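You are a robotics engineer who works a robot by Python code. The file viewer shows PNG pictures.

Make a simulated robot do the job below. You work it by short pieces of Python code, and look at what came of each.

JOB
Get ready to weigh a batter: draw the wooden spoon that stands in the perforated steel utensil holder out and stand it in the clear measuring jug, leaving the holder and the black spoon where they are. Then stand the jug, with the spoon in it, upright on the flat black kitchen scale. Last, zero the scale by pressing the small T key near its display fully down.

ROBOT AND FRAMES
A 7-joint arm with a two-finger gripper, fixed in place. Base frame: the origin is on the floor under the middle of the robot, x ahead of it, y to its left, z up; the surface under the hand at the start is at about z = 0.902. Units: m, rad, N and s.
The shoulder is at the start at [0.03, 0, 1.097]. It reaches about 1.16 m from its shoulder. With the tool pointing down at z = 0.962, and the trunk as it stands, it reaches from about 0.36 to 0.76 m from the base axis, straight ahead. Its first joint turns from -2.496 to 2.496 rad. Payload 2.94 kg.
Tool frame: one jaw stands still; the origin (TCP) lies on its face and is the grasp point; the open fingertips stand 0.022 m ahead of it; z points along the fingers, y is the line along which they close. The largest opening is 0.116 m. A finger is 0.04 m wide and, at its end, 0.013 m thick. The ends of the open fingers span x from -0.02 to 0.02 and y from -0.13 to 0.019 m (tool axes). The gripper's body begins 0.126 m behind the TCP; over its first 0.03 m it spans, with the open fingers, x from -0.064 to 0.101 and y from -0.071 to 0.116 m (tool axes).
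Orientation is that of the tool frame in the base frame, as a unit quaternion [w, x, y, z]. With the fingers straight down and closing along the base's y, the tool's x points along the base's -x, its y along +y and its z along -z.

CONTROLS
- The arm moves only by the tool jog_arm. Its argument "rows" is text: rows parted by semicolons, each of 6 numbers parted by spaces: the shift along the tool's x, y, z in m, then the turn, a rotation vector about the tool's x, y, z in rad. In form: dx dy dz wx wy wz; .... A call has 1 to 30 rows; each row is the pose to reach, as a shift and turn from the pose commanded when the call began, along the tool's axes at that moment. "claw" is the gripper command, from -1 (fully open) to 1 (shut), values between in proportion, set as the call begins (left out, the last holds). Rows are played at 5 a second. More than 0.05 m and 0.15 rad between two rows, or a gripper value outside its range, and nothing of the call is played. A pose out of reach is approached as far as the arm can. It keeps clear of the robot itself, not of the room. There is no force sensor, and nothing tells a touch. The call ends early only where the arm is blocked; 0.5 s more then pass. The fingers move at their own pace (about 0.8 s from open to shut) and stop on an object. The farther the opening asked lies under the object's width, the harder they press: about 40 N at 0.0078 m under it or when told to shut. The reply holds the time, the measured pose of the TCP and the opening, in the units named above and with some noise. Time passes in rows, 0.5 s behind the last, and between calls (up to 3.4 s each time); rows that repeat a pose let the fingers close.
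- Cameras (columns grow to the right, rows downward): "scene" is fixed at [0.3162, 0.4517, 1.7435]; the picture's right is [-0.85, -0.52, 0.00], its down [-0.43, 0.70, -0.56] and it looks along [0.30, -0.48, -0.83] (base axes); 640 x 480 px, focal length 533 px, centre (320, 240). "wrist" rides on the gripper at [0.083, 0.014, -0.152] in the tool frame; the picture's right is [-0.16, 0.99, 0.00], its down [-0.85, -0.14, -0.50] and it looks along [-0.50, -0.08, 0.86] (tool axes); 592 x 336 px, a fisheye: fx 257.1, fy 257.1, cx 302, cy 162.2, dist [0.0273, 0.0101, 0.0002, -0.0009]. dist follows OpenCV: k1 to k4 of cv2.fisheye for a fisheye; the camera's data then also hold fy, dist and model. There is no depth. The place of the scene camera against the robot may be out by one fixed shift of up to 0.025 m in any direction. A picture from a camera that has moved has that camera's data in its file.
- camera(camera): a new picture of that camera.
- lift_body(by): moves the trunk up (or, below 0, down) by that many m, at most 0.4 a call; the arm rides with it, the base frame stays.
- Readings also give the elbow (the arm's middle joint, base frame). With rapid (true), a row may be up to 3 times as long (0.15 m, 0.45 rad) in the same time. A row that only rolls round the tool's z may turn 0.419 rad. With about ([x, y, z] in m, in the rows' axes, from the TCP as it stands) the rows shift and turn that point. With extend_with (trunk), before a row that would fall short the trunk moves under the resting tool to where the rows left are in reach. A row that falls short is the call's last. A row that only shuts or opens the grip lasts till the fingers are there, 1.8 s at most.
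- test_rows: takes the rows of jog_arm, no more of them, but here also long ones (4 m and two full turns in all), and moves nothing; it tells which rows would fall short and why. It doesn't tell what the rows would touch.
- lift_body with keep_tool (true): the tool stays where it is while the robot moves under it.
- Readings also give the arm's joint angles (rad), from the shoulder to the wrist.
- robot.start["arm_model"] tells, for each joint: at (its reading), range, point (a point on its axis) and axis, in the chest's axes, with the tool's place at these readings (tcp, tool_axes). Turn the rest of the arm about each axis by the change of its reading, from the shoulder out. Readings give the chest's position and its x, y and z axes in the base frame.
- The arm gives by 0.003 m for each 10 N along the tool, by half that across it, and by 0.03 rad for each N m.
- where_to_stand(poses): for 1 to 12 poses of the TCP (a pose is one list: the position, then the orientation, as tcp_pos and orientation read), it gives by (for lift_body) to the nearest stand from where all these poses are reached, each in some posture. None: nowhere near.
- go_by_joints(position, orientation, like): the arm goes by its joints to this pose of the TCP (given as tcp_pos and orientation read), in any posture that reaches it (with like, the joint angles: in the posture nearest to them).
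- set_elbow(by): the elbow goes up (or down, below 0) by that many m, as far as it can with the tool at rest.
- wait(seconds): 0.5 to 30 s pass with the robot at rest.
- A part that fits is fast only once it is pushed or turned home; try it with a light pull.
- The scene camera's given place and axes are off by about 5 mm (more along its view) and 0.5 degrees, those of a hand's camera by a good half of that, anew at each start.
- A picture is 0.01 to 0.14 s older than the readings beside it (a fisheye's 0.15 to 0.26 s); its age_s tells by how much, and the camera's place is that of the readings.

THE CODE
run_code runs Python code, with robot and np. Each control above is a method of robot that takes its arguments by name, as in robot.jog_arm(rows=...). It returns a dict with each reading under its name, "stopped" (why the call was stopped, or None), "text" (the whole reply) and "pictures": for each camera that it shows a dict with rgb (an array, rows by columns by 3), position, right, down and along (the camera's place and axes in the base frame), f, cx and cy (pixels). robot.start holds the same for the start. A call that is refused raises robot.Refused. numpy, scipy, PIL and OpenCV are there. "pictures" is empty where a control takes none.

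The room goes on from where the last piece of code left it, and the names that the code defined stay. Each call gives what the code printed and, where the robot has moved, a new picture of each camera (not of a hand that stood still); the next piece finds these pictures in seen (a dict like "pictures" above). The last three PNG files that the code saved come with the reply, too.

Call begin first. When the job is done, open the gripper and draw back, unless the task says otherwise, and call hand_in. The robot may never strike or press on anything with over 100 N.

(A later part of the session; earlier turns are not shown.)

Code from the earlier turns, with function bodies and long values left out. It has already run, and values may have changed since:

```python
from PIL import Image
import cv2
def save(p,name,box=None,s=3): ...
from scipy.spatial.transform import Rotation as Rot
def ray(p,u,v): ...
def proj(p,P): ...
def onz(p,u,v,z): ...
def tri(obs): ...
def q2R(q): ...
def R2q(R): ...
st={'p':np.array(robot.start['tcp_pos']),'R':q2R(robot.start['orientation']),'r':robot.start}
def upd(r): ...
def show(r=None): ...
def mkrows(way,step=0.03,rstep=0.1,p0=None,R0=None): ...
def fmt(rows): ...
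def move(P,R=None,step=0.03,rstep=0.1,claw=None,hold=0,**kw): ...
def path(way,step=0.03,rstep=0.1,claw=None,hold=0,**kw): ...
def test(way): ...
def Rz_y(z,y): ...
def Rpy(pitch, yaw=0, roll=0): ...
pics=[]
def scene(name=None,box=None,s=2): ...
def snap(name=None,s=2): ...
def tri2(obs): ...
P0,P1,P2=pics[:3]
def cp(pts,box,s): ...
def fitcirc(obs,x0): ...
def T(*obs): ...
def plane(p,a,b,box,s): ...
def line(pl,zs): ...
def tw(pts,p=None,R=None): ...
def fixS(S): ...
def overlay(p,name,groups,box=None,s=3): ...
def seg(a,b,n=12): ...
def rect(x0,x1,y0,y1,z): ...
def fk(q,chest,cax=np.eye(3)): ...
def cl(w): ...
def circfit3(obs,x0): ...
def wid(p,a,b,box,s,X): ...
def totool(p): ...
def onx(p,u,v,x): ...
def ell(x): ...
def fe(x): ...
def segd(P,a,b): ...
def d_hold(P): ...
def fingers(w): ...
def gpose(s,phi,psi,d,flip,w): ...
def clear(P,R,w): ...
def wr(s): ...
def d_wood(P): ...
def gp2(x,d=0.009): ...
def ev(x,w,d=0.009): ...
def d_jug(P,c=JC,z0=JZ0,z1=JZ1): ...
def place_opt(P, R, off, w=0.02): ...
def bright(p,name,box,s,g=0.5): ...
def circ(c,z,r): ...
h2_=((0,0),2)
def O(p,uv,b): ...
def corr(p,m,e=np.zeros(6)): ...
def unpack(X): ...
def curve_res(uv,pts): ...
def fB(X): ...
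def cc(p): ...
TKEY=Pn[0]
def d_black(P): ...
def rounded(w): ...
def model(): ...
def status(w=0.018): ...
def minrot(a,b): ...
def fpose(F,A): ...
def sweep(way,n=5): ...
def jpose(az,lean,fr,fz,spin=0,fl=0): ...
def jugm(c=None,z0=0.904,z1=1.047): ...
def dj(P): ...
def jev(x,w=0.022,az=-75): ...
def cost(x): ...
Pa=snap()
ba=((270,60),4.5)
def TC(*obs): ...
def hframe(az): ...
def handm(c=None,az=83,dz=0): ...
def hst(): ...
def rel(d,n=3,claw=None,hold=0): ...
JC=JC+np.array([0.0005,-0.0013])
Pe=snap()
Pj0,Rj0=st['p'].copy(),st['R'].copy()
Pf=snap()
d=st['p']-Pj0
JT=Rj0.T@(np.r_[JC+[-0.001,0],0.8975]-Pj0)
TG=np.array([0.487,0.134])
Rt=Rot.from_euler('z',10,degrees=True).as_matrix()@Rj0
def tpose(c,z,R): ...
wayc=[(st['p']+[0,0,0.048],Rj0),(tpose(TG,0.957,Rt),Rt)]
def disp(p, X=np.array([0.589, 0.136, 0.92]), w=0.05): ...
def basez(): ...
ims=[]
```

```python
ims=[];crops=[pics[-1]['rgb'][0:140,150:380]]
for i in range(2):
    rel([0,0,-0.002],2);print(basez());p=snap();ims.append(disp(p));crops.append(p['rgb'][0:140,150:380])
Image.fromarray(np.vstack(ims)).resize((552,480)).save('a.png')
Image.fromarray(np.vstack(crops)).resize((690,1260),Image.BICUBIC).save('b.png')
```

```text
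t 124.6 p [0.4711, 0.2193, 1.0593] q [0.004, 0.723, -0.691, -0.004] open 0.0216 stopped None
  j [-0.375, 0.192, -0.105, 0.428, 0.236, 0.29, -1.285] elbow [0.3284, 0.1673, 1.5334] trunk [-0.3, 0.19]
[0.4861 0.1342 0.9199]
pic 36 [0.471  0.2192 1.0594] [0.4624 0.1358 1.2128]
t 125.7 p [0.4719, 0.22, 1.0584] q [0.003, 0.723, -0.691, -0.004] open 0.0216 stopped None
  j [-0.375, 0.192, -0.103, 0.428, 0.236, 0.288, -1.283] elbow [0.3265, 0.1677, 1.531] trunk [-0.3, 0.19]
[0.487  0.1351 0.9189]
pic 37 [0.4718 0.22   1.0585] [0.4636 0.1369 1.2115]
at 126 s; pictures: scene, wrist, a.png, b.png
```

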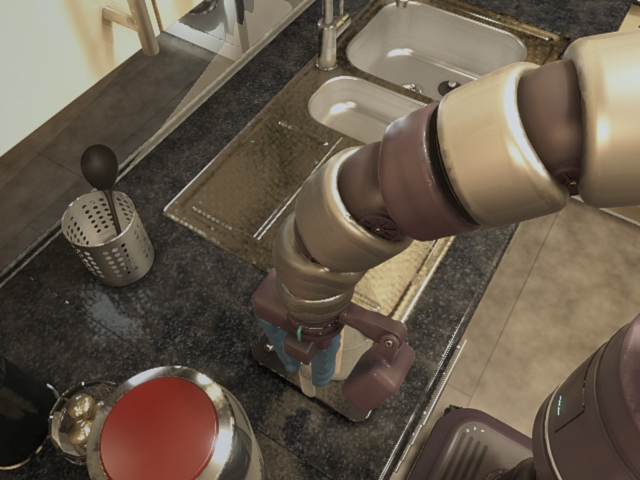

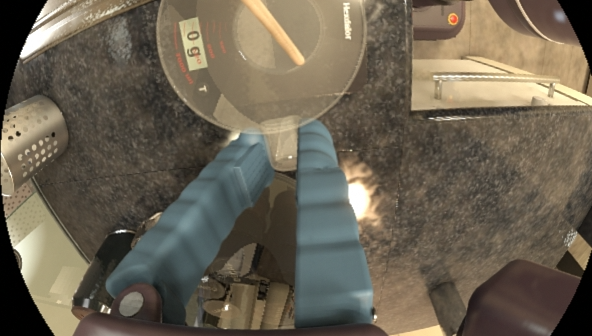

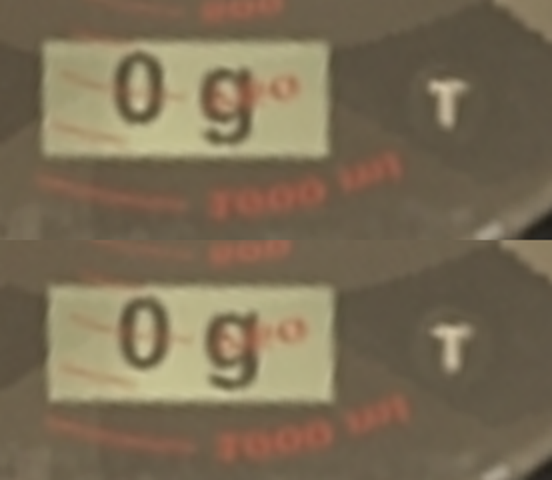

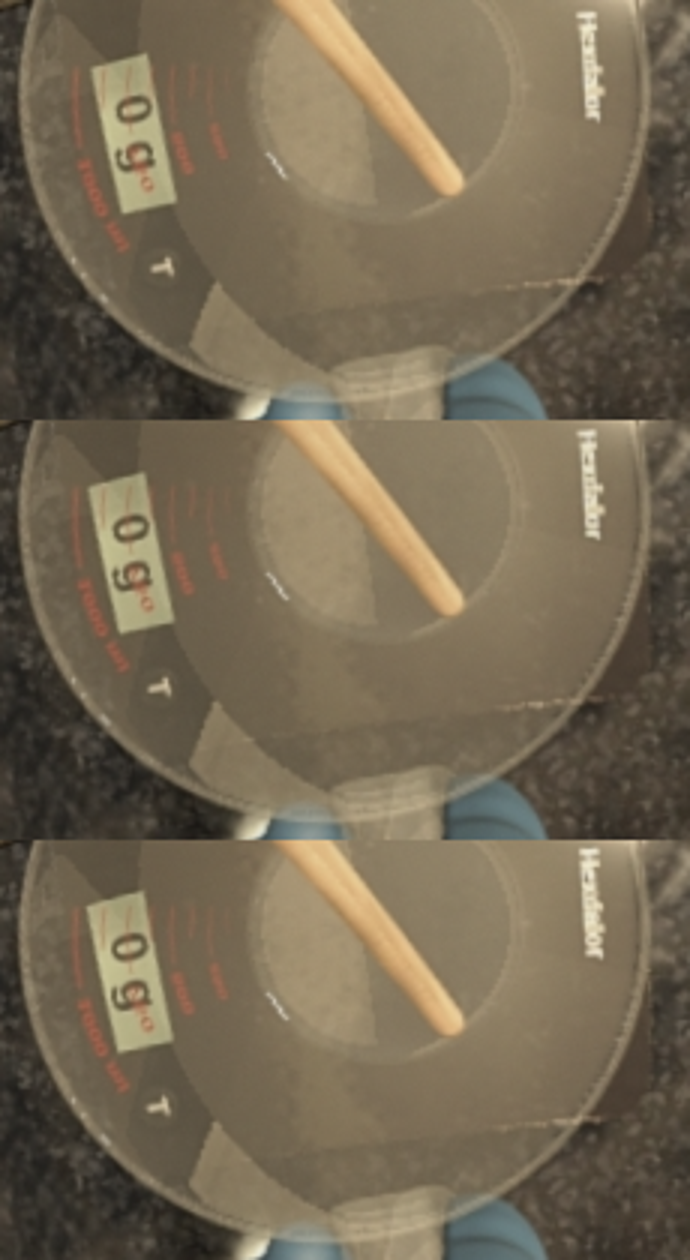

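```python
ims=[];crops=[pics[-1]['rgb'][0:140,150:380]]
for i in range(2):
    z0=st['p'][2];rel([0,0,-0.002],2);print(basez());p=snap();ims.append(disp(p));crops.append(p['rgb'][0:140,150:380])
    if z0-st['p'][2]<0.0008: break
Image.fromarray(np.vstack(ims)).resize((552,240*len(ims))).save('a.png')
Image.fromarray(np.vstack(crops)).resize((690,420*len(crops)),Image.BICUBIC).save('b.png')
```

```text
t 127.0 p [0.4701, 0.2201, 1.0559] q [0.003, 0.723, -0.691, -0.004] open 0.0216 stopped None
  j [-0.377, 0.194, -0.103, 0.429, 0.236, 0.286, -1.285] elbow [0.3275, 0.1679, 1.5264] trunk [-0.3, 0.19]
[0.4852 0.1352 0.9164]
pic 38 [0.4699 0.22   1.056 ] [0.463  0.1357 1.2088]
t 128.0 p [0.4715, 0.2192, 1.0557] q [0.003, 0.723, -0.691, -0.004] open 0.0216 stopped None
  j [-0.375, 0.194, -0.101, 0.429, 0.234, 0.283, -1.286] elbow [0.3305, 0.168, 1.5278] trunk [-0.3, 0.19]
[0.4866 0.1343 0.9162]
pic 39 [0.4714 0.2192 1.0559] [0.4626 0.1342 1.2088]
at 129 s; pictures: scene, wrist, a.png, b.png
```

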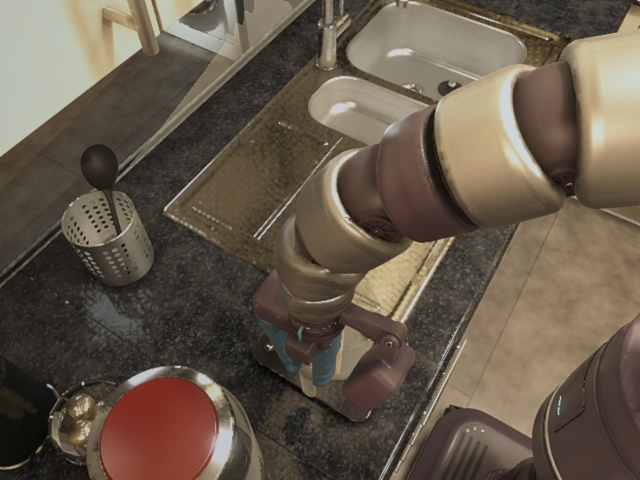

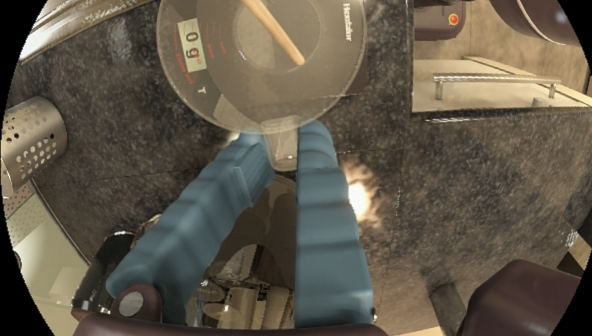

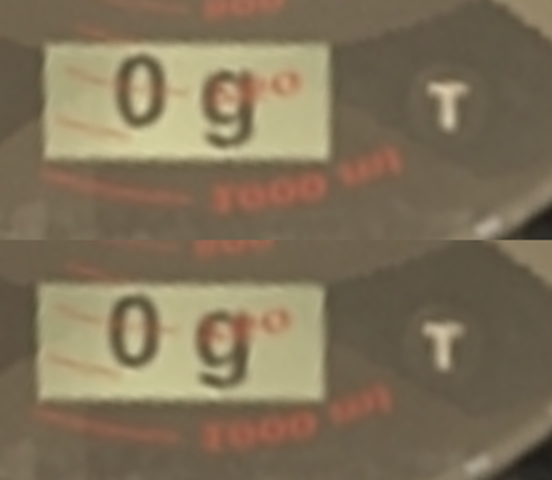

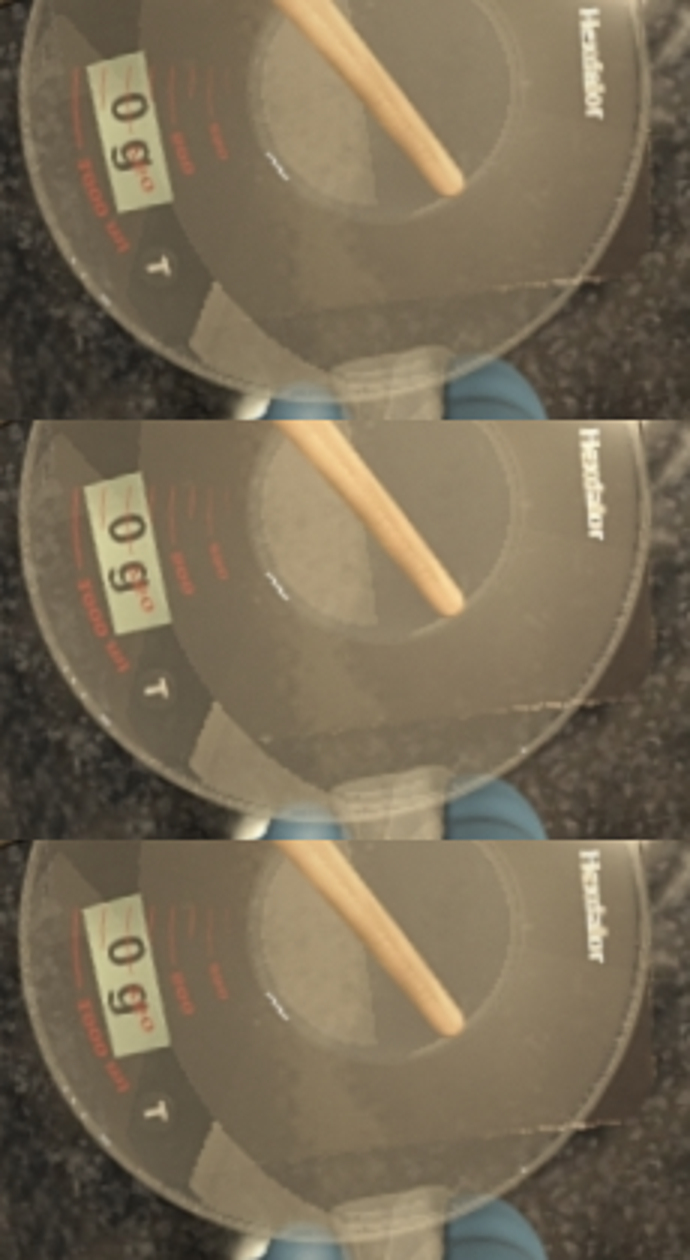

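```python
def cen(p):
    im=p['rgb'].astype(float)
    out=[]
    for (x0,x1,y0,y1,thr) in((170,215,10,80,150),(338,358,0,48,175)):
        g=im[y0:y1,x0:x1,1];w=np.clip(g-thr,0,15);yy,xx=np.mgrid[y0:y1,x0:x1];out.append([(w*xx).sum()/w.sum(),(w*yy).sum()/w.sum()])
    return np.array(out)
rel([0,0,-0.002],2);print(basez());p=snap()
for q in pics[32:]:
    c=cen(q);print(q['tcp'][2],c.ravel(),np.linalg.norm(c[0]-c[1]))
Image.fromarray(disp(p)).resize((552,240)).save('a.png')
```

```text
t 129.5 p [0.4706, 0.2185, 1.0525] q [0.003, 0.723, -0.691, -0.003] open 0.0216 stopped None
  j [-0.379, 0.194, -0.103, 0.431, 0.234, 0.281, -1.285] elbow [0.3274, 0.1692, 1.5302] trunk [-0.3, 0.19]
[0.4859 0.1334 0.9131]
pic 40 [0.4706 0.2185 1.0525] [0.4624 0.1345 1.2053]
1.0698 [196.5545  49.0723 344.839   20.9528] 150.9271236123727
1.0659 [195.2297  46.175  345.0047  20.554 ] 151.95060533237518
1.0641 [194.2197  44.8066 345.4021  20.9574] 153.05199376578432
1.0618 [194.0465  45.473  346.2621  20.9004] 154.18619709400568
1.0594 [193.0162  46.6563 346.3421  20.7995] 155.49090256636666
1.0585 [192.4889  45.0689 346.5665  19.8404] 156.1293141040504
1.056 [191.6435  43.9441 347.1185  19.3721] 157.40474499960604
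1.0559 [191.2169  45.5035 347.1878  20.6003] 157.94652371811833
1.0525 [188.948   47.5665 347.4441  21.5537] 160.61663661109188
at 130 s; pictures: scene, wrist, a.png
```

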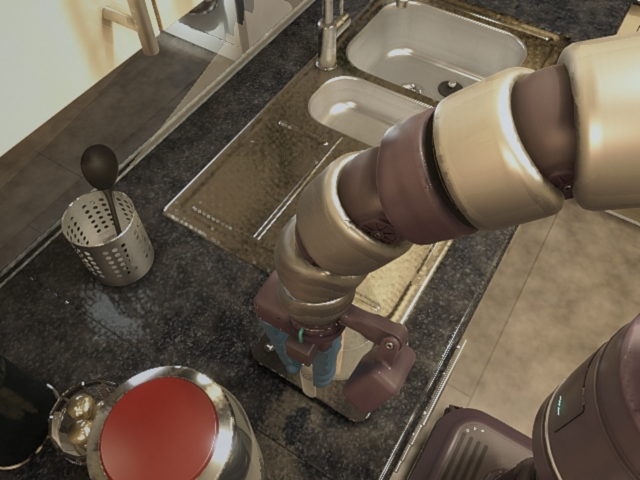

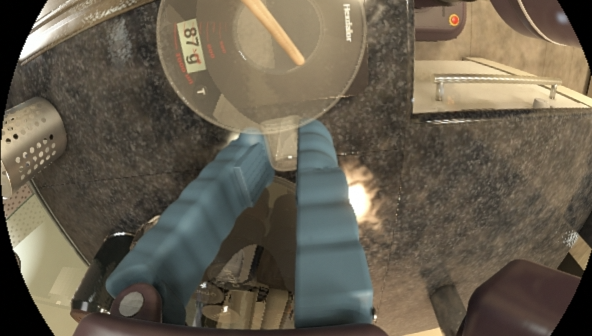

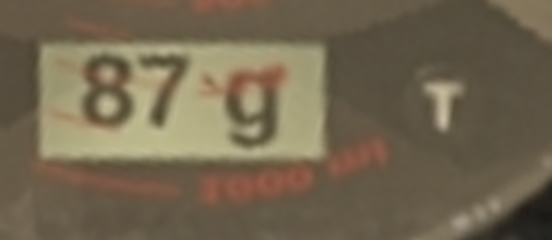

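```python
rel([0,0,0],2,claw=cl(0.028))
rel(st['R'][:,1]*0.007,3,claw=cl(0.046),hold=1)
p=snap();ims=[disp(p)];save(p,'b.png',(130,0,420,220),3.6)
```

```text
t 130.8 p [0.4708, 0.2189, 1.0528] q [0.004, 0.723, -0.69, -0.003] open 0.0276 stopped None
  j [-0.377, 0.195, -0.103, 0.429, 0.234, 0.283, -1.283] elbow [0.3302, 0.1668, 1.5288] trunk [-0.3, 0.19]
t 131.8 p [0.4655, 0.2195, 1.0531] q [0.004, 0.723, -0.69, -0.003] open 0.046 stopped None
  j [-0.386, 0.19, -0.101, 0.438, 0.236, 0.278, -1.281] elbow [0.3252, 0.1706, 1.5297] trunk [-0.3, 0.19]
pic 41 [0.4654 0.2194 1.053 ] [0.4569 0.1344 1.2051]
at 132 s; pictures: scene, wrist, b.png
```

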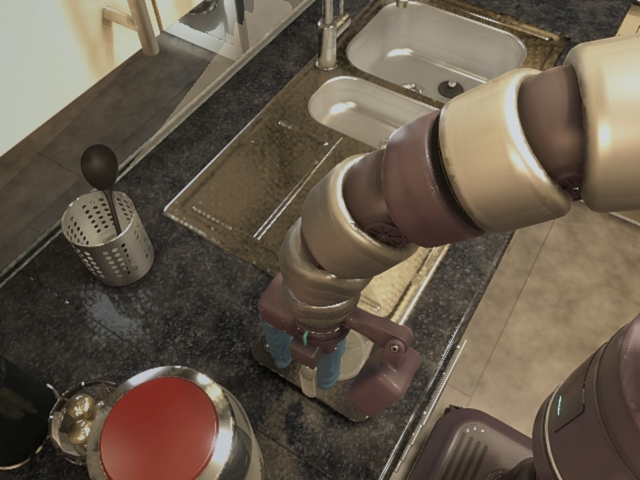

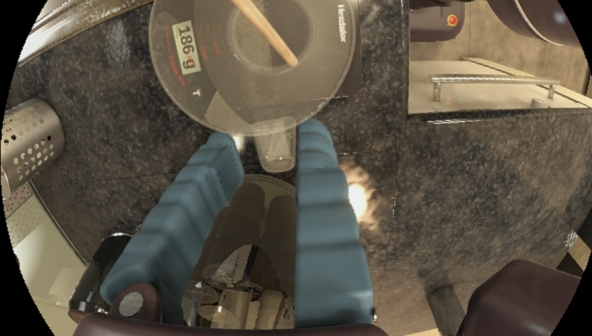

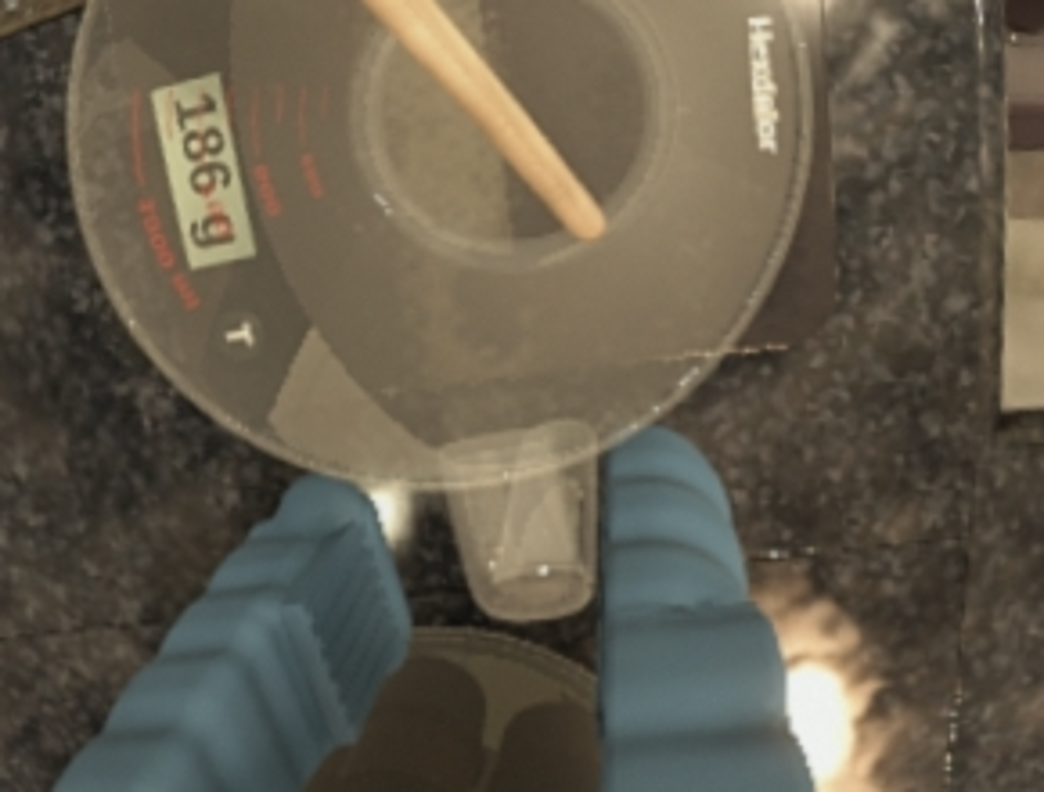

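```python
rel([0,0,0.075],7)
p=snap();save(p,'a.png',(100,0,420,220),3.2)
def kR(az,lean):
    e=np.array([np.cos(np.radians(az)),np.sin(np.radians(az)),0]);l=np.radians(lean)
    z=-e*np.sin(l)+np.array([0,0,-np.cos(l)]);return Rz_y(z,np.cross([0,0,-1],e))
CT=np.array([0.0185,0.0035,0.0215])
RK=kR(-5,20);PK=TKEY-RK@CT;print(PK,RK)
test([([0.54,0.19,1.15],kR(-60,0)),([0.60,0.17,1.13],kR(-20,0)),([0.635,0.18,1.06],RK),(PK+[0.01,0,0.05],RK),(PK-[0,0,0.01],RK)])
S19=fixS(scene('b.png',(230,180,470,440),4))
```

```text
t 134.1 p [0.4649, 0.2177, 1.1261] q [0.004, 0.723, -0.69, -0.003] open 0.046 stopped None
  j [-0.36, 0.154, -0.115, 0.408, 0.241, 0.353, -1.274] elbow [0.2945, 0.1602, 1.5711] trunk [-0.3, 0.19]
pic 42 [0.4647 0.2182 1.1256] [0.4576 0.1354 1.2802]
[0.5774 0.1935 0.948 ] [[ 0.9361 -0.0872 -0.3407]
 [-0.0819 -0.9962  0.0298]
 [-0.342   0.     -0.9397]]
would fall short: row 3 (row 3: joint 6 at its end (1 is at the shoulder); short by 0.01 m and 0.052 rad; another posture of the arm reaches the last pose; with extend_with the robot looks for a place from which the rows are in reach)
at 135 s; pictures: scene, wrist, a.png, b.png
```

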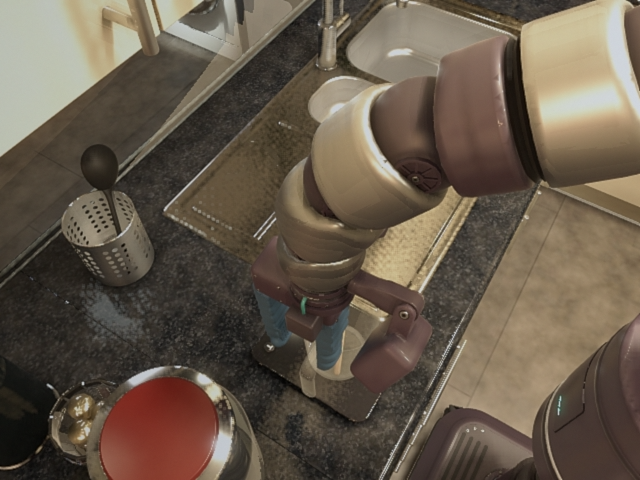

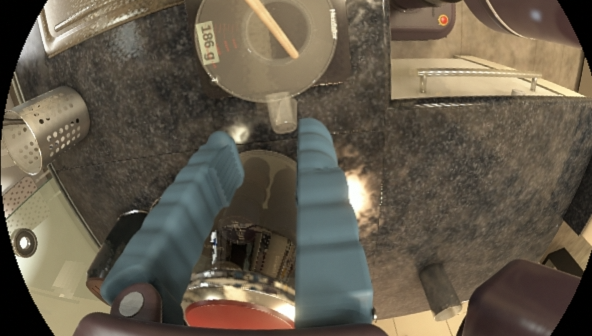

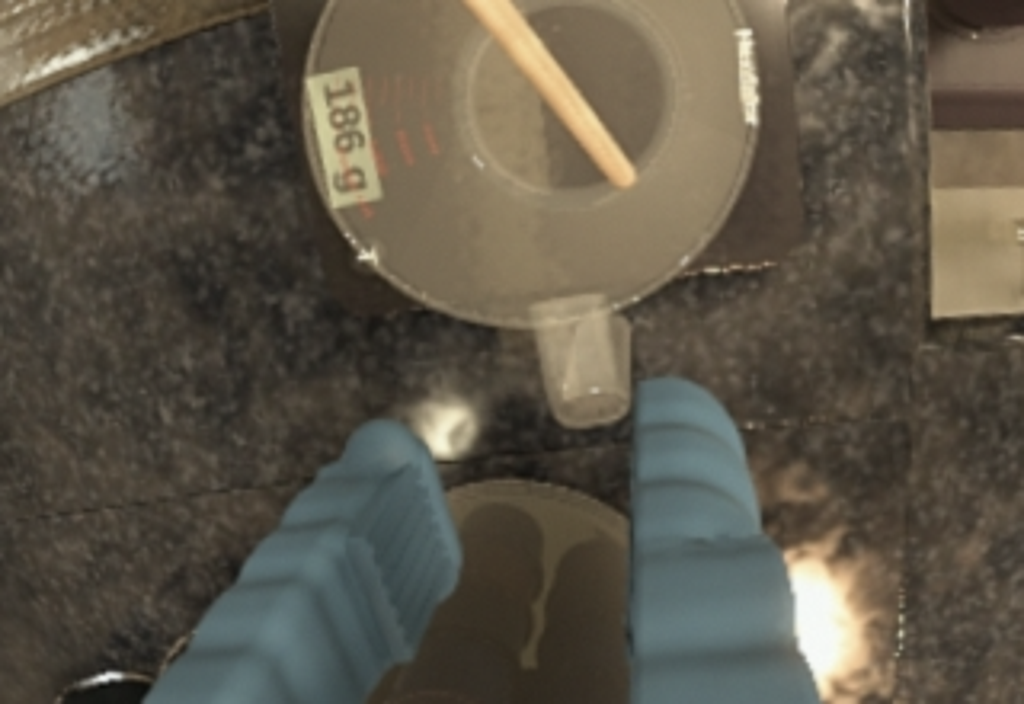

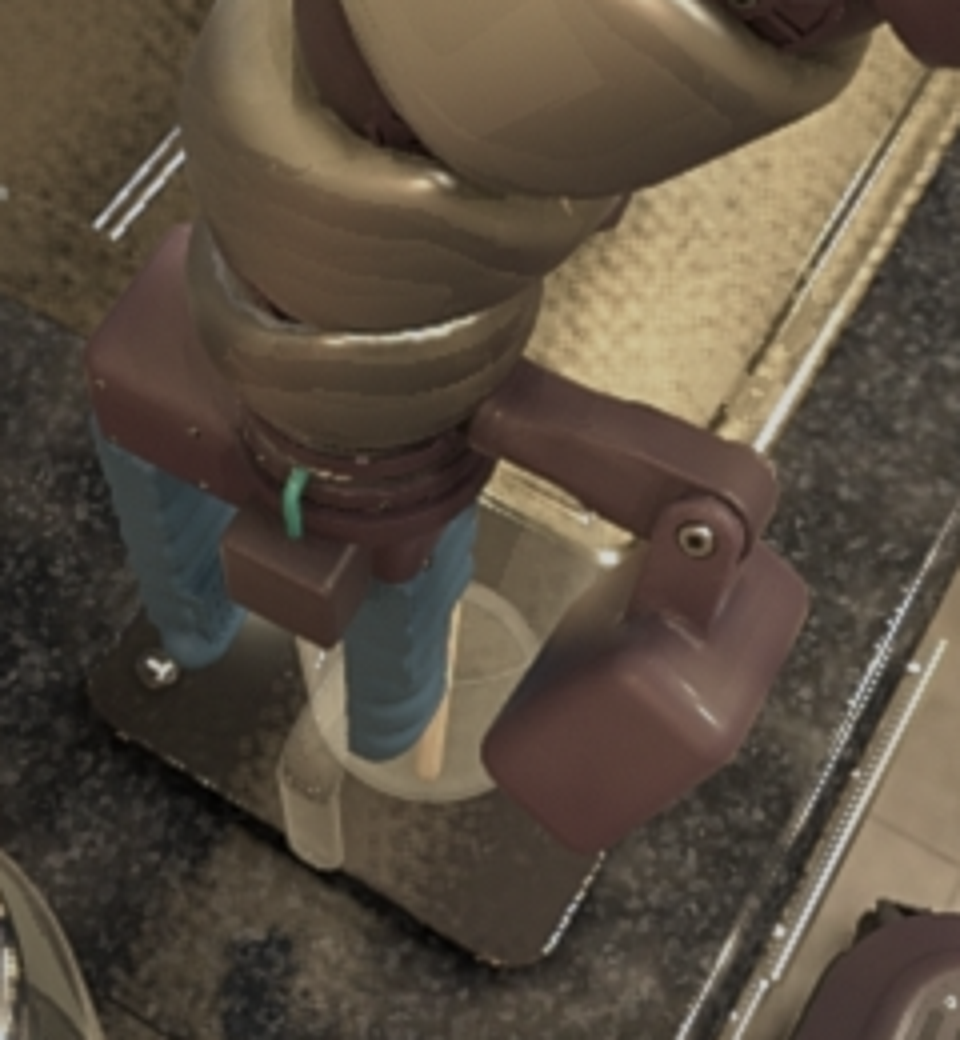

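```python
U=np.array([0.48,0.13,1.19])
RK=kR(45,16);PK=TKEY-RK@CT;print(PK)
move([0.47,0.19,1.19],kR(-90,0),step=0.02)
path([(U,kR(-150,0)),(U,kR(180,0))],rstep=0.12)
path([(U,kR(110,0)),(U,kR(47,0))],rstep=0.12)
wk=[(np.array([0.585,0.205,1.11]),kR(45,0)),(np.array([0.59,0.205,1.03]),kR(45,4)),(PK+[0.004,0.004,0.04],RK)]
test(wk+[(PK-[0,0,0.012],RK)])
p=snap('a.png')
```

```text
[0.5762 0.1832 0.9472]
t 135.9 p [0.4706, 0.1908, 1.1926] q [-0.002, 0.708, -0.706, -0.001] open 0.046 stopped None
  j [-0.304, 0.124, -0.096, 0.384, 0.194, 0.408, -1.265] elbow [0.2774, 0.1259, 1.6076] trunk [-0.3, 0.19]
t 139.2 p [0.4772, 0.128, 1.1889] q [0.002, 0.002, 1.0, -0.001] open 0.046 stopped None
  j [-0.01, 0.099, -0.271, 0.393, 0.539, 0.422, 0.017] elbow [0.2721, 0.1265, 1.6] trunk [-0.3, 0.19]
t 144.0 p [0.4804, 0.1326, 1.1908] q [0.001, 0.917, 0.399, 0.0] open 0.046 stopped None
  j [0.262, 0.065, -0.485, 0.349, 0.949, 0.492, 2.203] elbow [0.2684, 0.1551, 1.5672] trunk [-0.3, 0.19]
every row is in reach
pic 43 [0.4802 0.1324 1.191 ] [0.5511 0.183  1.3426]
at 144 s; pictures: scene, wrist, a.png
```

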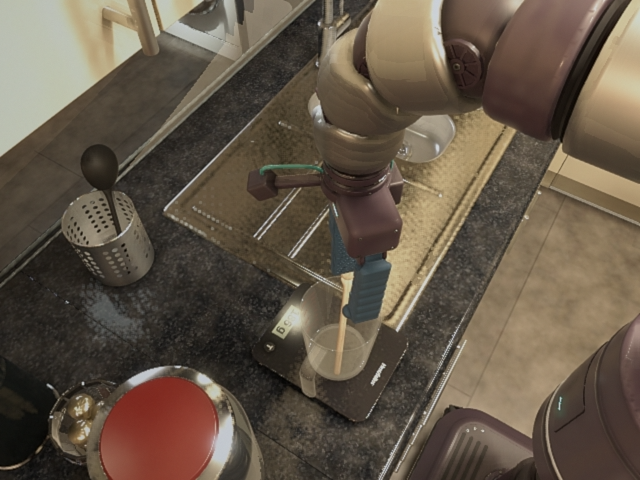

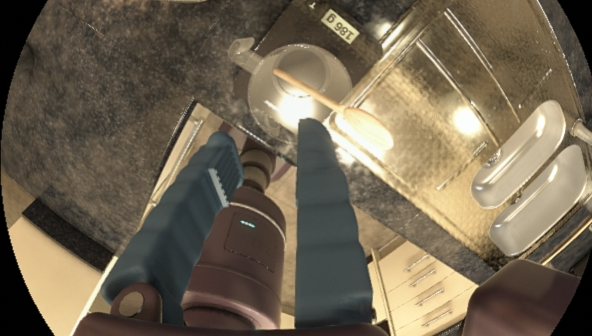

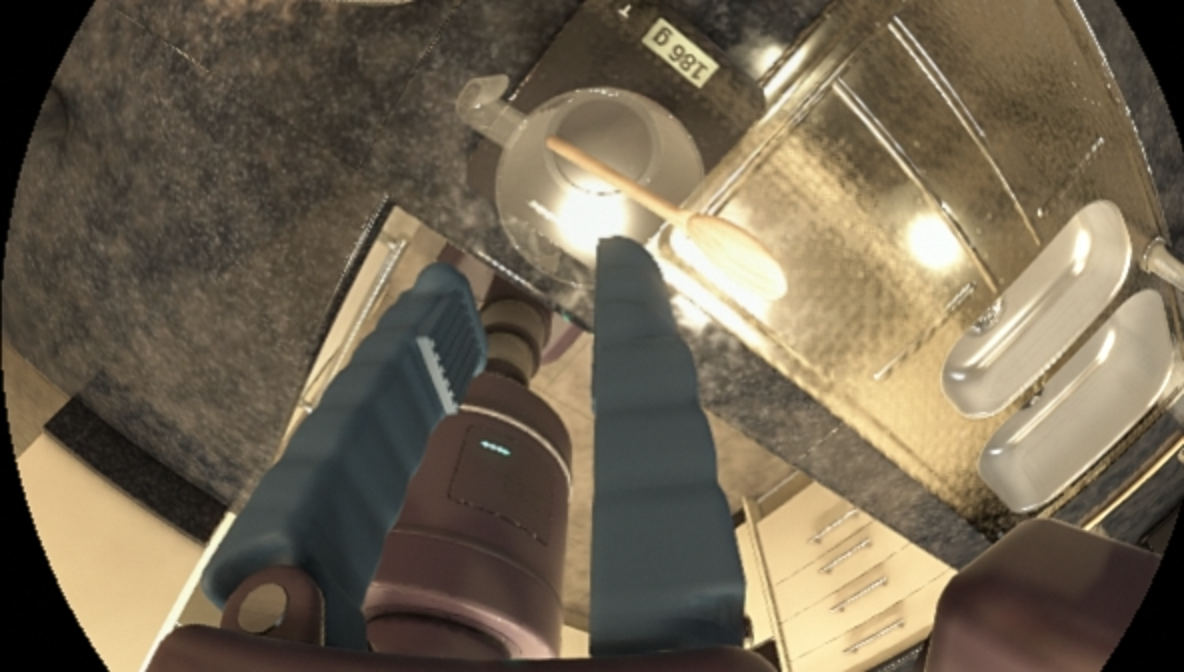

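```python
P43=pics[-1]
JS,_=fitcirc([(cc(P43),cp([(497,185),(525,120),(590,88),(660,105),(703,165),(515,245)],(0,0),2)),(cc(pics[42]),cp([(305,120),(335,215),(420,298),(640,300),(730,210),(760,100)],(100,0),3.2))],[0.486,0.134,1.066,0.059]);print('rim',JS)
sn=onz(cc(P43),680/2,217/2,1.066);stp=onz(cc(P43),783/2,293/2,1.12);print('spoon neck,tip',sn,stp)
RK=kR(45,16)@Rot.from_euler('x',8,degrees=True).as_matrix();print(RK)
CT=np.array([0.0185,0.005,0.0215]);PK=TKEY-RK@CT
def boxpts(x0,x1,y0,y1,z0,z1,n=7): return np.array([[a,b,c] for a in np.linspace(x0,x1,n) for b in np.linspace(y0,y1,n) for c in np.linspace(z0,z1,n)])
HAND=np.vstack([rounded(0.046),boxpts(-.064,.04,-.075,.04,-.126,-.2),boxpts(-.045,.045,.04,.12,-.12,-.21),boxpts(.04,.105,-.01,.04,-.126,-.18),boxpts(-.05,.05,-.06,.04,-.2,-.3)])
def clr(P,R):
    Q=HAND@R.T+P
    r=np.hypot(Q[:,0]-JS[0],Q[:,1]-JS[1]);dj_=np.hypot(np.maximum(r-(0.06-0.012*np.clip((1.066-Q[:,2])/.148,0,1)),0),np.maximum(Q[:,2]-1.066,0))
    e=np.array([-0.052,0.999,0]);o=np.r_[JS[:2],0]
    dh=np.minimum(segd(Q,o+e*.06+[0,0,1.05],o+e*.09+[0,0,1.05]),segd(Q,o+e*.09+[0,0,1.05],o+e*.095+[0,0,.95]))-0.011
    ds=segd(Q,sn,stp)-0.02
    r=np.hypot(Q[:,0]-0.56,Q[:,1]-0.406);dp=np.hypot(np.maximum(r-0.095,0),np.maximum(Q[:,2]-1.16,0))
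    return np.array([dj_.min(),dh.min(),ds.min(),dp.min()])
wk=[(np.array([0.54,0.19,1.15]),kR(45,0)),(np.array([0.585,0.205,1.10]),kR(45,0)),(np.array([0.59,0.20,1.03]),kR(45,4)),(PK+[0.003,0.003,0.035],RK)]
for P,R in sweep(wk+[(PK-[0,0,0.005],RK)],3): print(P,clr(P,R))
test(wk+[(PK-[0,0,0.012],RK)])
Q=rounded(0.046)@RK.T+PK;print('lowest fixed',Q[rounded(0.046)[:,1]>-0.005][:,2].min(),'moving',Q[rounded(0.046)[:,1]<-0.005][:,2].min())
```

```text
rim [0.4868 0.1351 1.057  0.0607]
spoon neck,tip [0.5062 0.0927 1.066 ] [0.5188 0.043  1.12  ]
[[ 0.6797  0.6731 -0.2914]
 [ 0.6797 -0.7274 -0.0946]
 [-0.2756 -0.1338 -0.9519]]
[0.5001 0.1516 1.1773] [0.0886 0.0942 0.0725 0.1208]
[0.5201 0.1708 1.1637] [0.0752 0.0798 0.0757 0.0944]
[0.54 0.19 1.15] [0.062  0.0666 0.0843 0.0686]
[0.555  0.195  1.1333] [0.048  0.0528 0.0838 0.0585]
[0.57   0.2    1.1167] [0.0408 0.0452 0.0882 0.0498]
[0.585 0.205 1.1  ] [0.0436 0.0456 0.097  0.0416]
[0.5867 0.2033 1.0767] [0.0412 0.0358 0.0951 0.0396]
[0.5883 0.2017 1.0533] [0.0413 0.0347 0.0956 0.0297]
[0.59 0.2  1.03] [0.0428 0.0358 0.0937 0.0241]
[0.5868 0.1951 1.0142] [0.0387 0.0318 0.0898 0.0267]
[0.5836 0.1902 0.9985] [0.0338 0.0287 0.0871 0.0309]
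[0.5804 0.1852 0.9827] [0.0292 0.0268 0.0847 0.0363]
[0.5794 0.1842 0.9693] [0.0289 0.0263 0.0783 0.037 ]
[0.5784 0.1832 0.956 ] [0.0286 0.0259 0.0723 0.0376]
[0.5774 0.1822 0.9427] [0.023  0.026  0.0678 0.0383]
every row is in reach
lowest fixed 0.9215328380926276 moving 0.9289325104368482
at 144 s; pictures: scene, wrist
```

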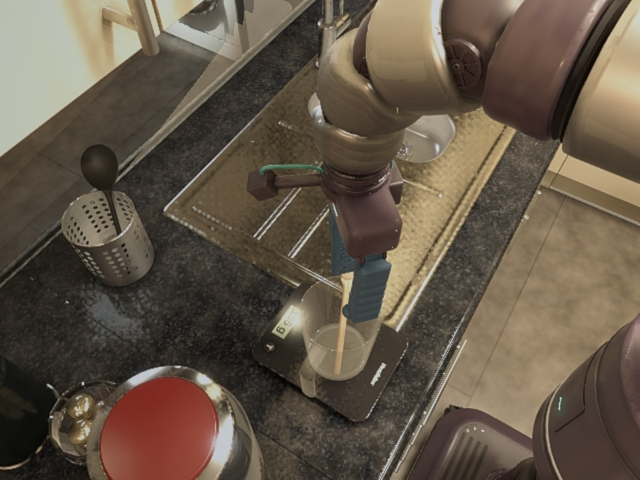

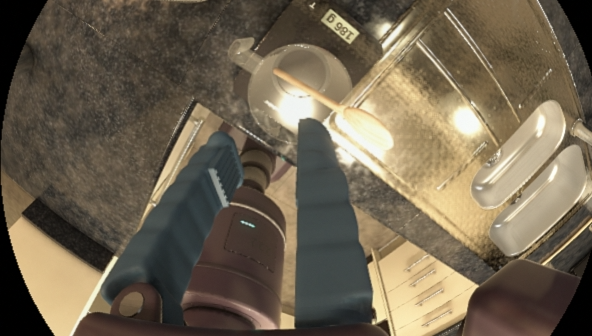

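```python
wk=[(np.array([0.525,0.18,1.125]),kR(45,0)),(np.array([0.575,0.192,1.09]),kR(45,0)),(np.array([0.586,0.192,1.035]),kR(45,3))]
print(np.min([clr(P,R) for P,R in sweep(wk,5)],0))
path(wk,step=0.012,rstep=0.03)
K1=snap('a.png')
```

```text
[0.0194 0.0255 0.0582 0.0332]
t 148.7 p [0.5859, 0.1927, 1.0347] q [0.009, 0.924, 0.382, -0.027] open 0.046 stopped None
  j [0.309, 0.293, -0.482, 0.194, 0.559, 0.447, 2.71] elbow [0.4035, 0.1315, 1.4432] trunk [-0.3, 0.19]
pic 44 [0.5857 0.1928 1.0345] [0.6609 0.2474 1.183 ]
at 149 s; pictures: scene, wrist, a.png
```

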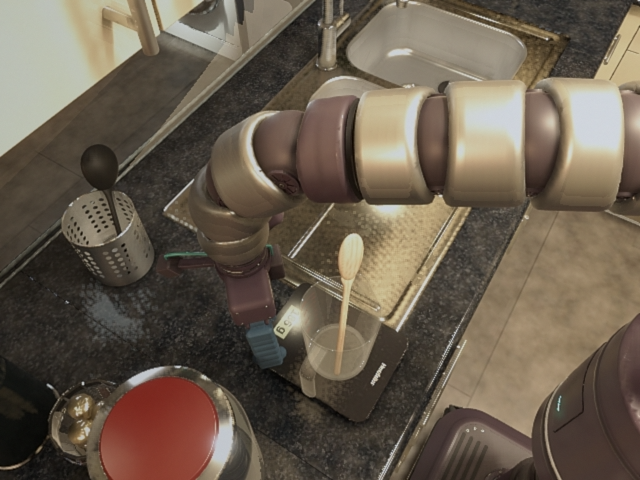

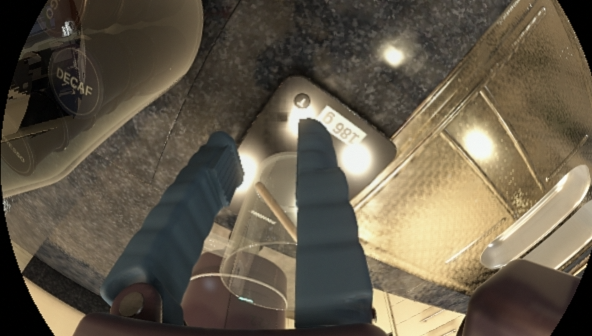

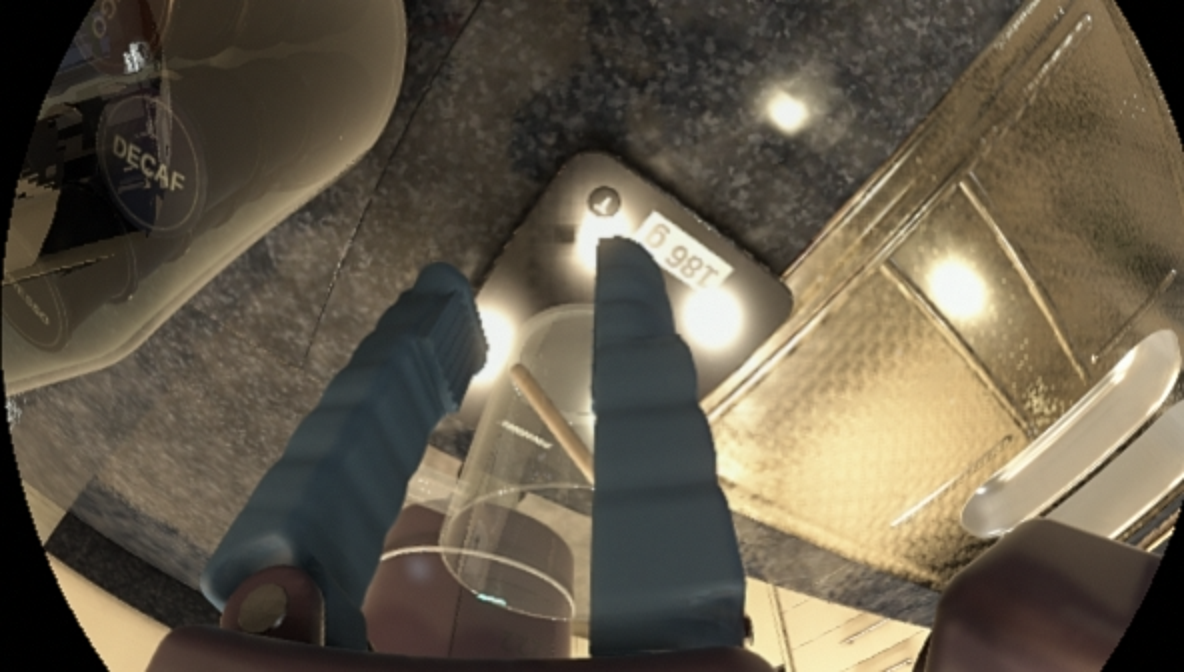

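```python
test([(PK+[0.002,0.002,0.03],RK),(PK-[0,0,0.012],RK)])
move(PK+[0.002,0.002,0.03],RK,step=0.008,rstep=0.03)
K2=snap()
overlay(cc(K2),'a.png',[(circ(TKEY,TKEY[2],0.008)[::3],(255,0,0)),(tw(CT),(0,255,0))],(260,70,360,150),10)
overlay(cc(K1),'b.png',[(circ(TKEY,TKEY[2],0.008)[::3],(255,0,0))],(260,70,360,150),10)
```

```text
every row is in reach
t 151.4 p [0.5806, 0.1831, 0.9786] q [-0.008, 0.917, 0.368, -0.155] open 0.046 stopped None
  j [0.148, 0.442, -0.325, 0.093, 0.19, 0.569, 2.834] elbow [0.4834, 0.1163, 1.3661] trunk [-0.3, 0.19]
pic 45 [0.5808 0.1829 0.9786] [0.6912 0.2443 1.0976]
at 152 s; pictures: scene, wrist, a.png, b.png
```

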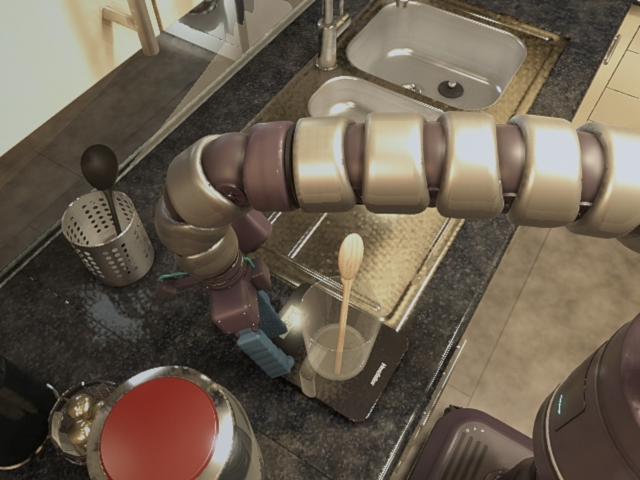

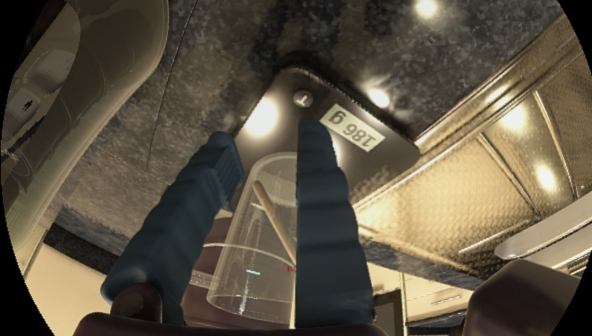

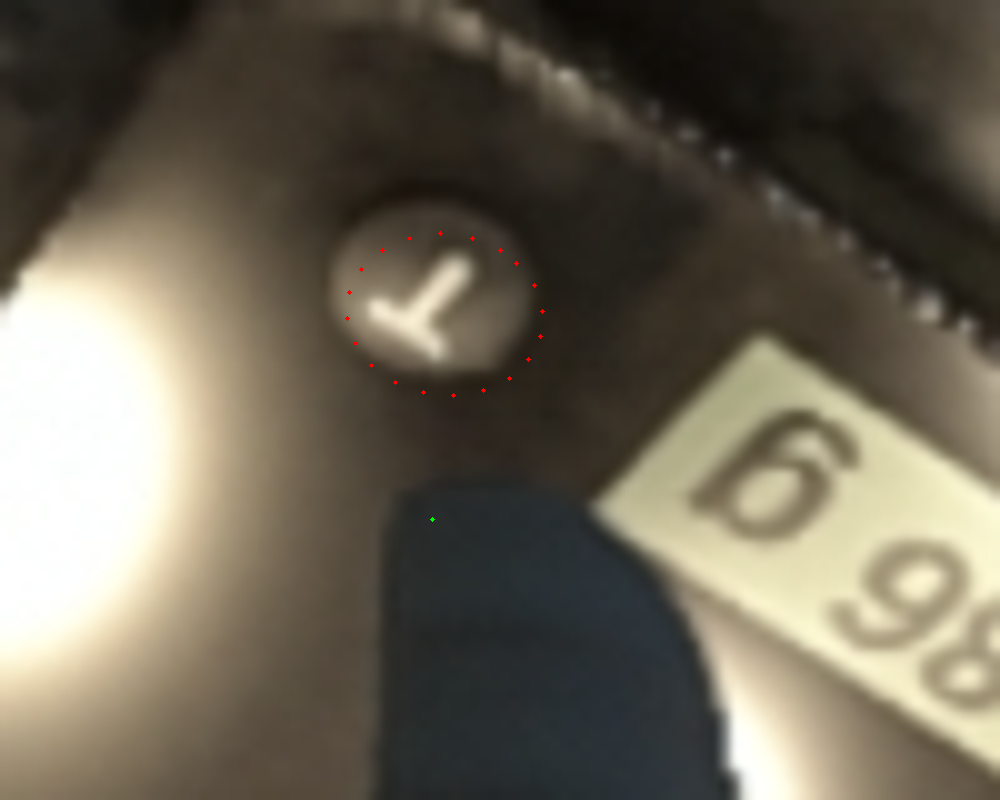

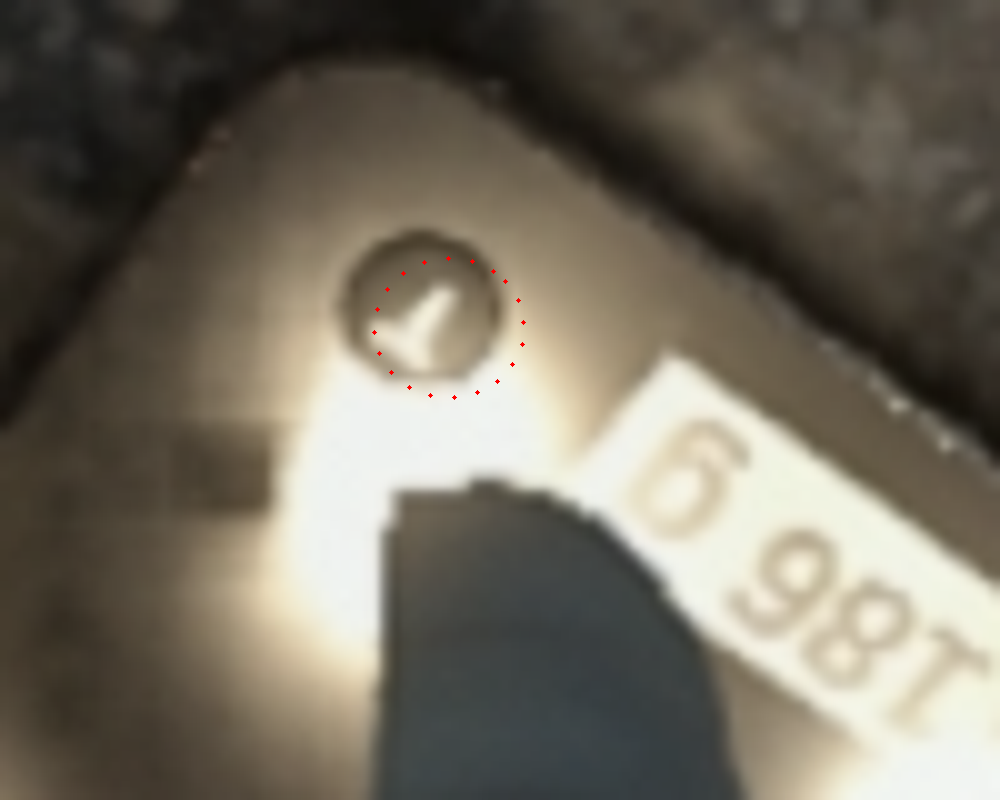

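```python
bk=((260,70),10)
for z in(0.918,0.921):
    print(z,onz(cc(K2),*cp([(432,288)],*bk)[0],z),onz(cc(K1),*cp([(420,307)],*bk)[0],z))
print(TC((K2,(425,305),*bk),(K1,(420,325),*bk),(pics[41],(238,333),(130,0),3.6),(P2,(742,21),*h2_),(P1,(791,222),*h2_),(P43,(625,10),*h2_)))
KC=(onz(cc(K2),*cp([(432,288)],*bk)[0],0.920)*0.65+onz(cc(K1),*cp([(420,307)],*bk)[0],0.920)*0.35);print(KC)
hx=np.r_[RK[:2,0],0];hx/=np.linalg.norm(hx);hy=np.r_[RK[:2,1],0];hy/=np.linalg.norm(hy)
AIM=KC+hx*0.001-hy*0.0005
def tipn(): return st['p']+st['R']@CT
rel(AIM+[0,0,0.009]-tipn(),6);print('tip',tipn(),tipn()-AIM)
K3=snap()
overlay(cc(K3),'a.png',[(circ(KC,KC[2],0.0085)[::3],(255,0,0)),(tw(CT),(0,255,0)),(np.r_[tipn()[:2],KC[2]],(0,255,255))],(260,70,380,170),9)
```

```text
0.918 [0.5868 0.1904 0.918 ] [0.5862 0.1923 0.918 ]
0.921 [0.5885 0.1913 0.921 ] [0.5871 0.1929 0.921 ]
(array([0.5866, 0.1898, 0.9199]), [0.0008, 0.0022, 0.0019, 0.0011, 0.0003, 0.0009])
[0.5875 0.1916 0.92  ]
t 153.5 p [0.5772, 0.1856, 0.9545] q [-0.008, 0.917, 0.369, -0.154] open 0.046 stopped None
  j [0.077, 0.44, -0.284, 0.117, 0.171, 0.541, 2.815] elbow [0.4822, 0.1289, 1.3531] trunk [-0.3, 0.19]
tip [0.587  0.1924 0.9283] [-0.0009 -0.0003  0.0083]
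pic 46 [0.5772 0.1856 0.9546] [0.6889 0.247  1.0729]
at 154 s; pictures: scene, wrist, a.png
```

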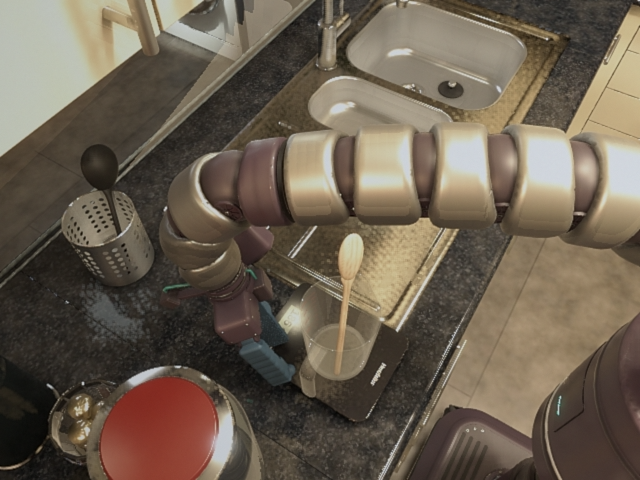

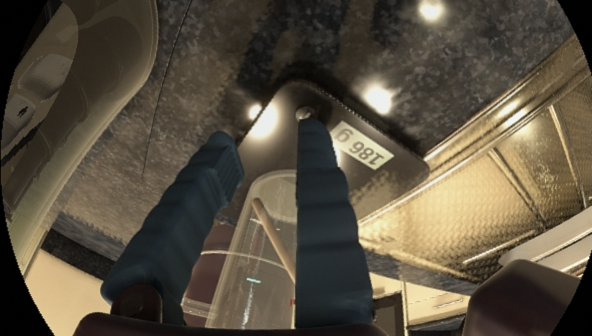

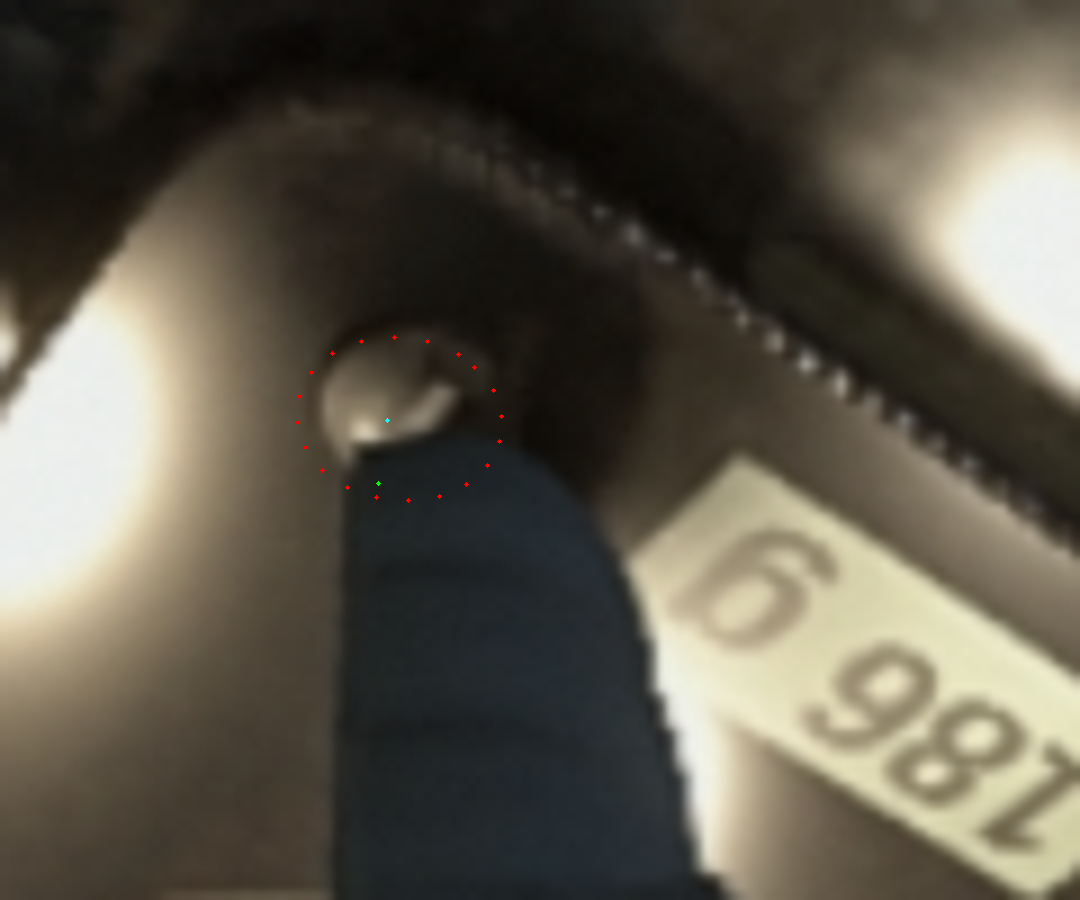

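```python
zc=tipn()[2];tiles=[]
def tile(p): return cv2.resize(p['rgb'][85:185,270:410],None,fx=4,fy=4,interpolation=cv2.INTER_CUBIC)
rel(hy*0.001+[0,0,-0.004],2);zc-=0.004;print('cmd',zc,'tip',tipn());tiles.append(tile(snap()))
for i in range(3):
    r=rel([0,0,-0.002],2);zc-=0.002;print('cmd',zc,'tip',tipn());tiles.append(tile(snap()))
    if r['stopped']:break
while len(tiles)<4:tiles.append(0*tiles[0])
Image.fromarray(np.vstack([np.hstack(tiles[:2]),np.hstack(tiles[2:4])])).save('a.png')
```

```text
t 154.6 p [0.5779, 0.1846, 0.9485] q [-0.008, 0.917, 0.369, -0.154] open 0.046 stopped None
  j [0.077, 0.443, -0.283, 0.117, 0.166, 0.539, 2.815] elbow [0.4826, 0.1257, 1.3522] trunk [-0.3, 0.19]
cmd 0.9243690047260773 tip [0.5877 0.1914 0.9223]
pic 47 [0.5778 0.1847 0.9486] [0.6887 0.2481 1.0707]
t 156.0 p [0.5786, 0.1875, 0.9479] q [-0.008, 0.917, 0.369, -0.154] open 0.046 stopped None
  j [0.077, 0.445, -0.283, 0.115, 0.162, 0.539, 2.815] elbow [0.4849, 0.1252, 1.3511] trunk [-0.3, 0.19]
cmd 0.9223690047260773 tip [0.5884 0.1943 0.9217]
pic 48 [0.5786 0.1876 0.9478] [0.689  0.246  1.0684]
t 157.1 p [0.5786, 0.185, 0.9454] q [-0.008, 0.917, 0.369, -0.154] open 0.046 stopped None
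  j [0.077, 0.447, -0.283, 0.115, 0.161, 0.538, 2.817] elbow [0.4836, 0.1304, 1.3509] trunk [-0.3, 0.19]
cmd 0.9203690047260773 tip [0.5884 0.1918 0.9192]
pic 49 [0.5786 0.1849 0.9454] [0.6888 0.247  1.066 ]
t 158.4 p [0.5783, 0.1855, 0.9443] q [-0.008, 0.917, 0.369, -0.154] open 0.046 stopped None
  j [0.077, 0.447, -0.283, 0.117, 0.161, 0.536, 2.815] elbow [0.4844, 0.125, 1.3454] trunk [-0.3, 0.19]
cmd 0.9183690047260773 tip [0.5881 0.1923 0.9181]
pic 50 [0.5783 0.1855 0.9441] [0.6895 0.2467 1.065 ]
at 159 s; pictures: scene, wrist, a.png
```

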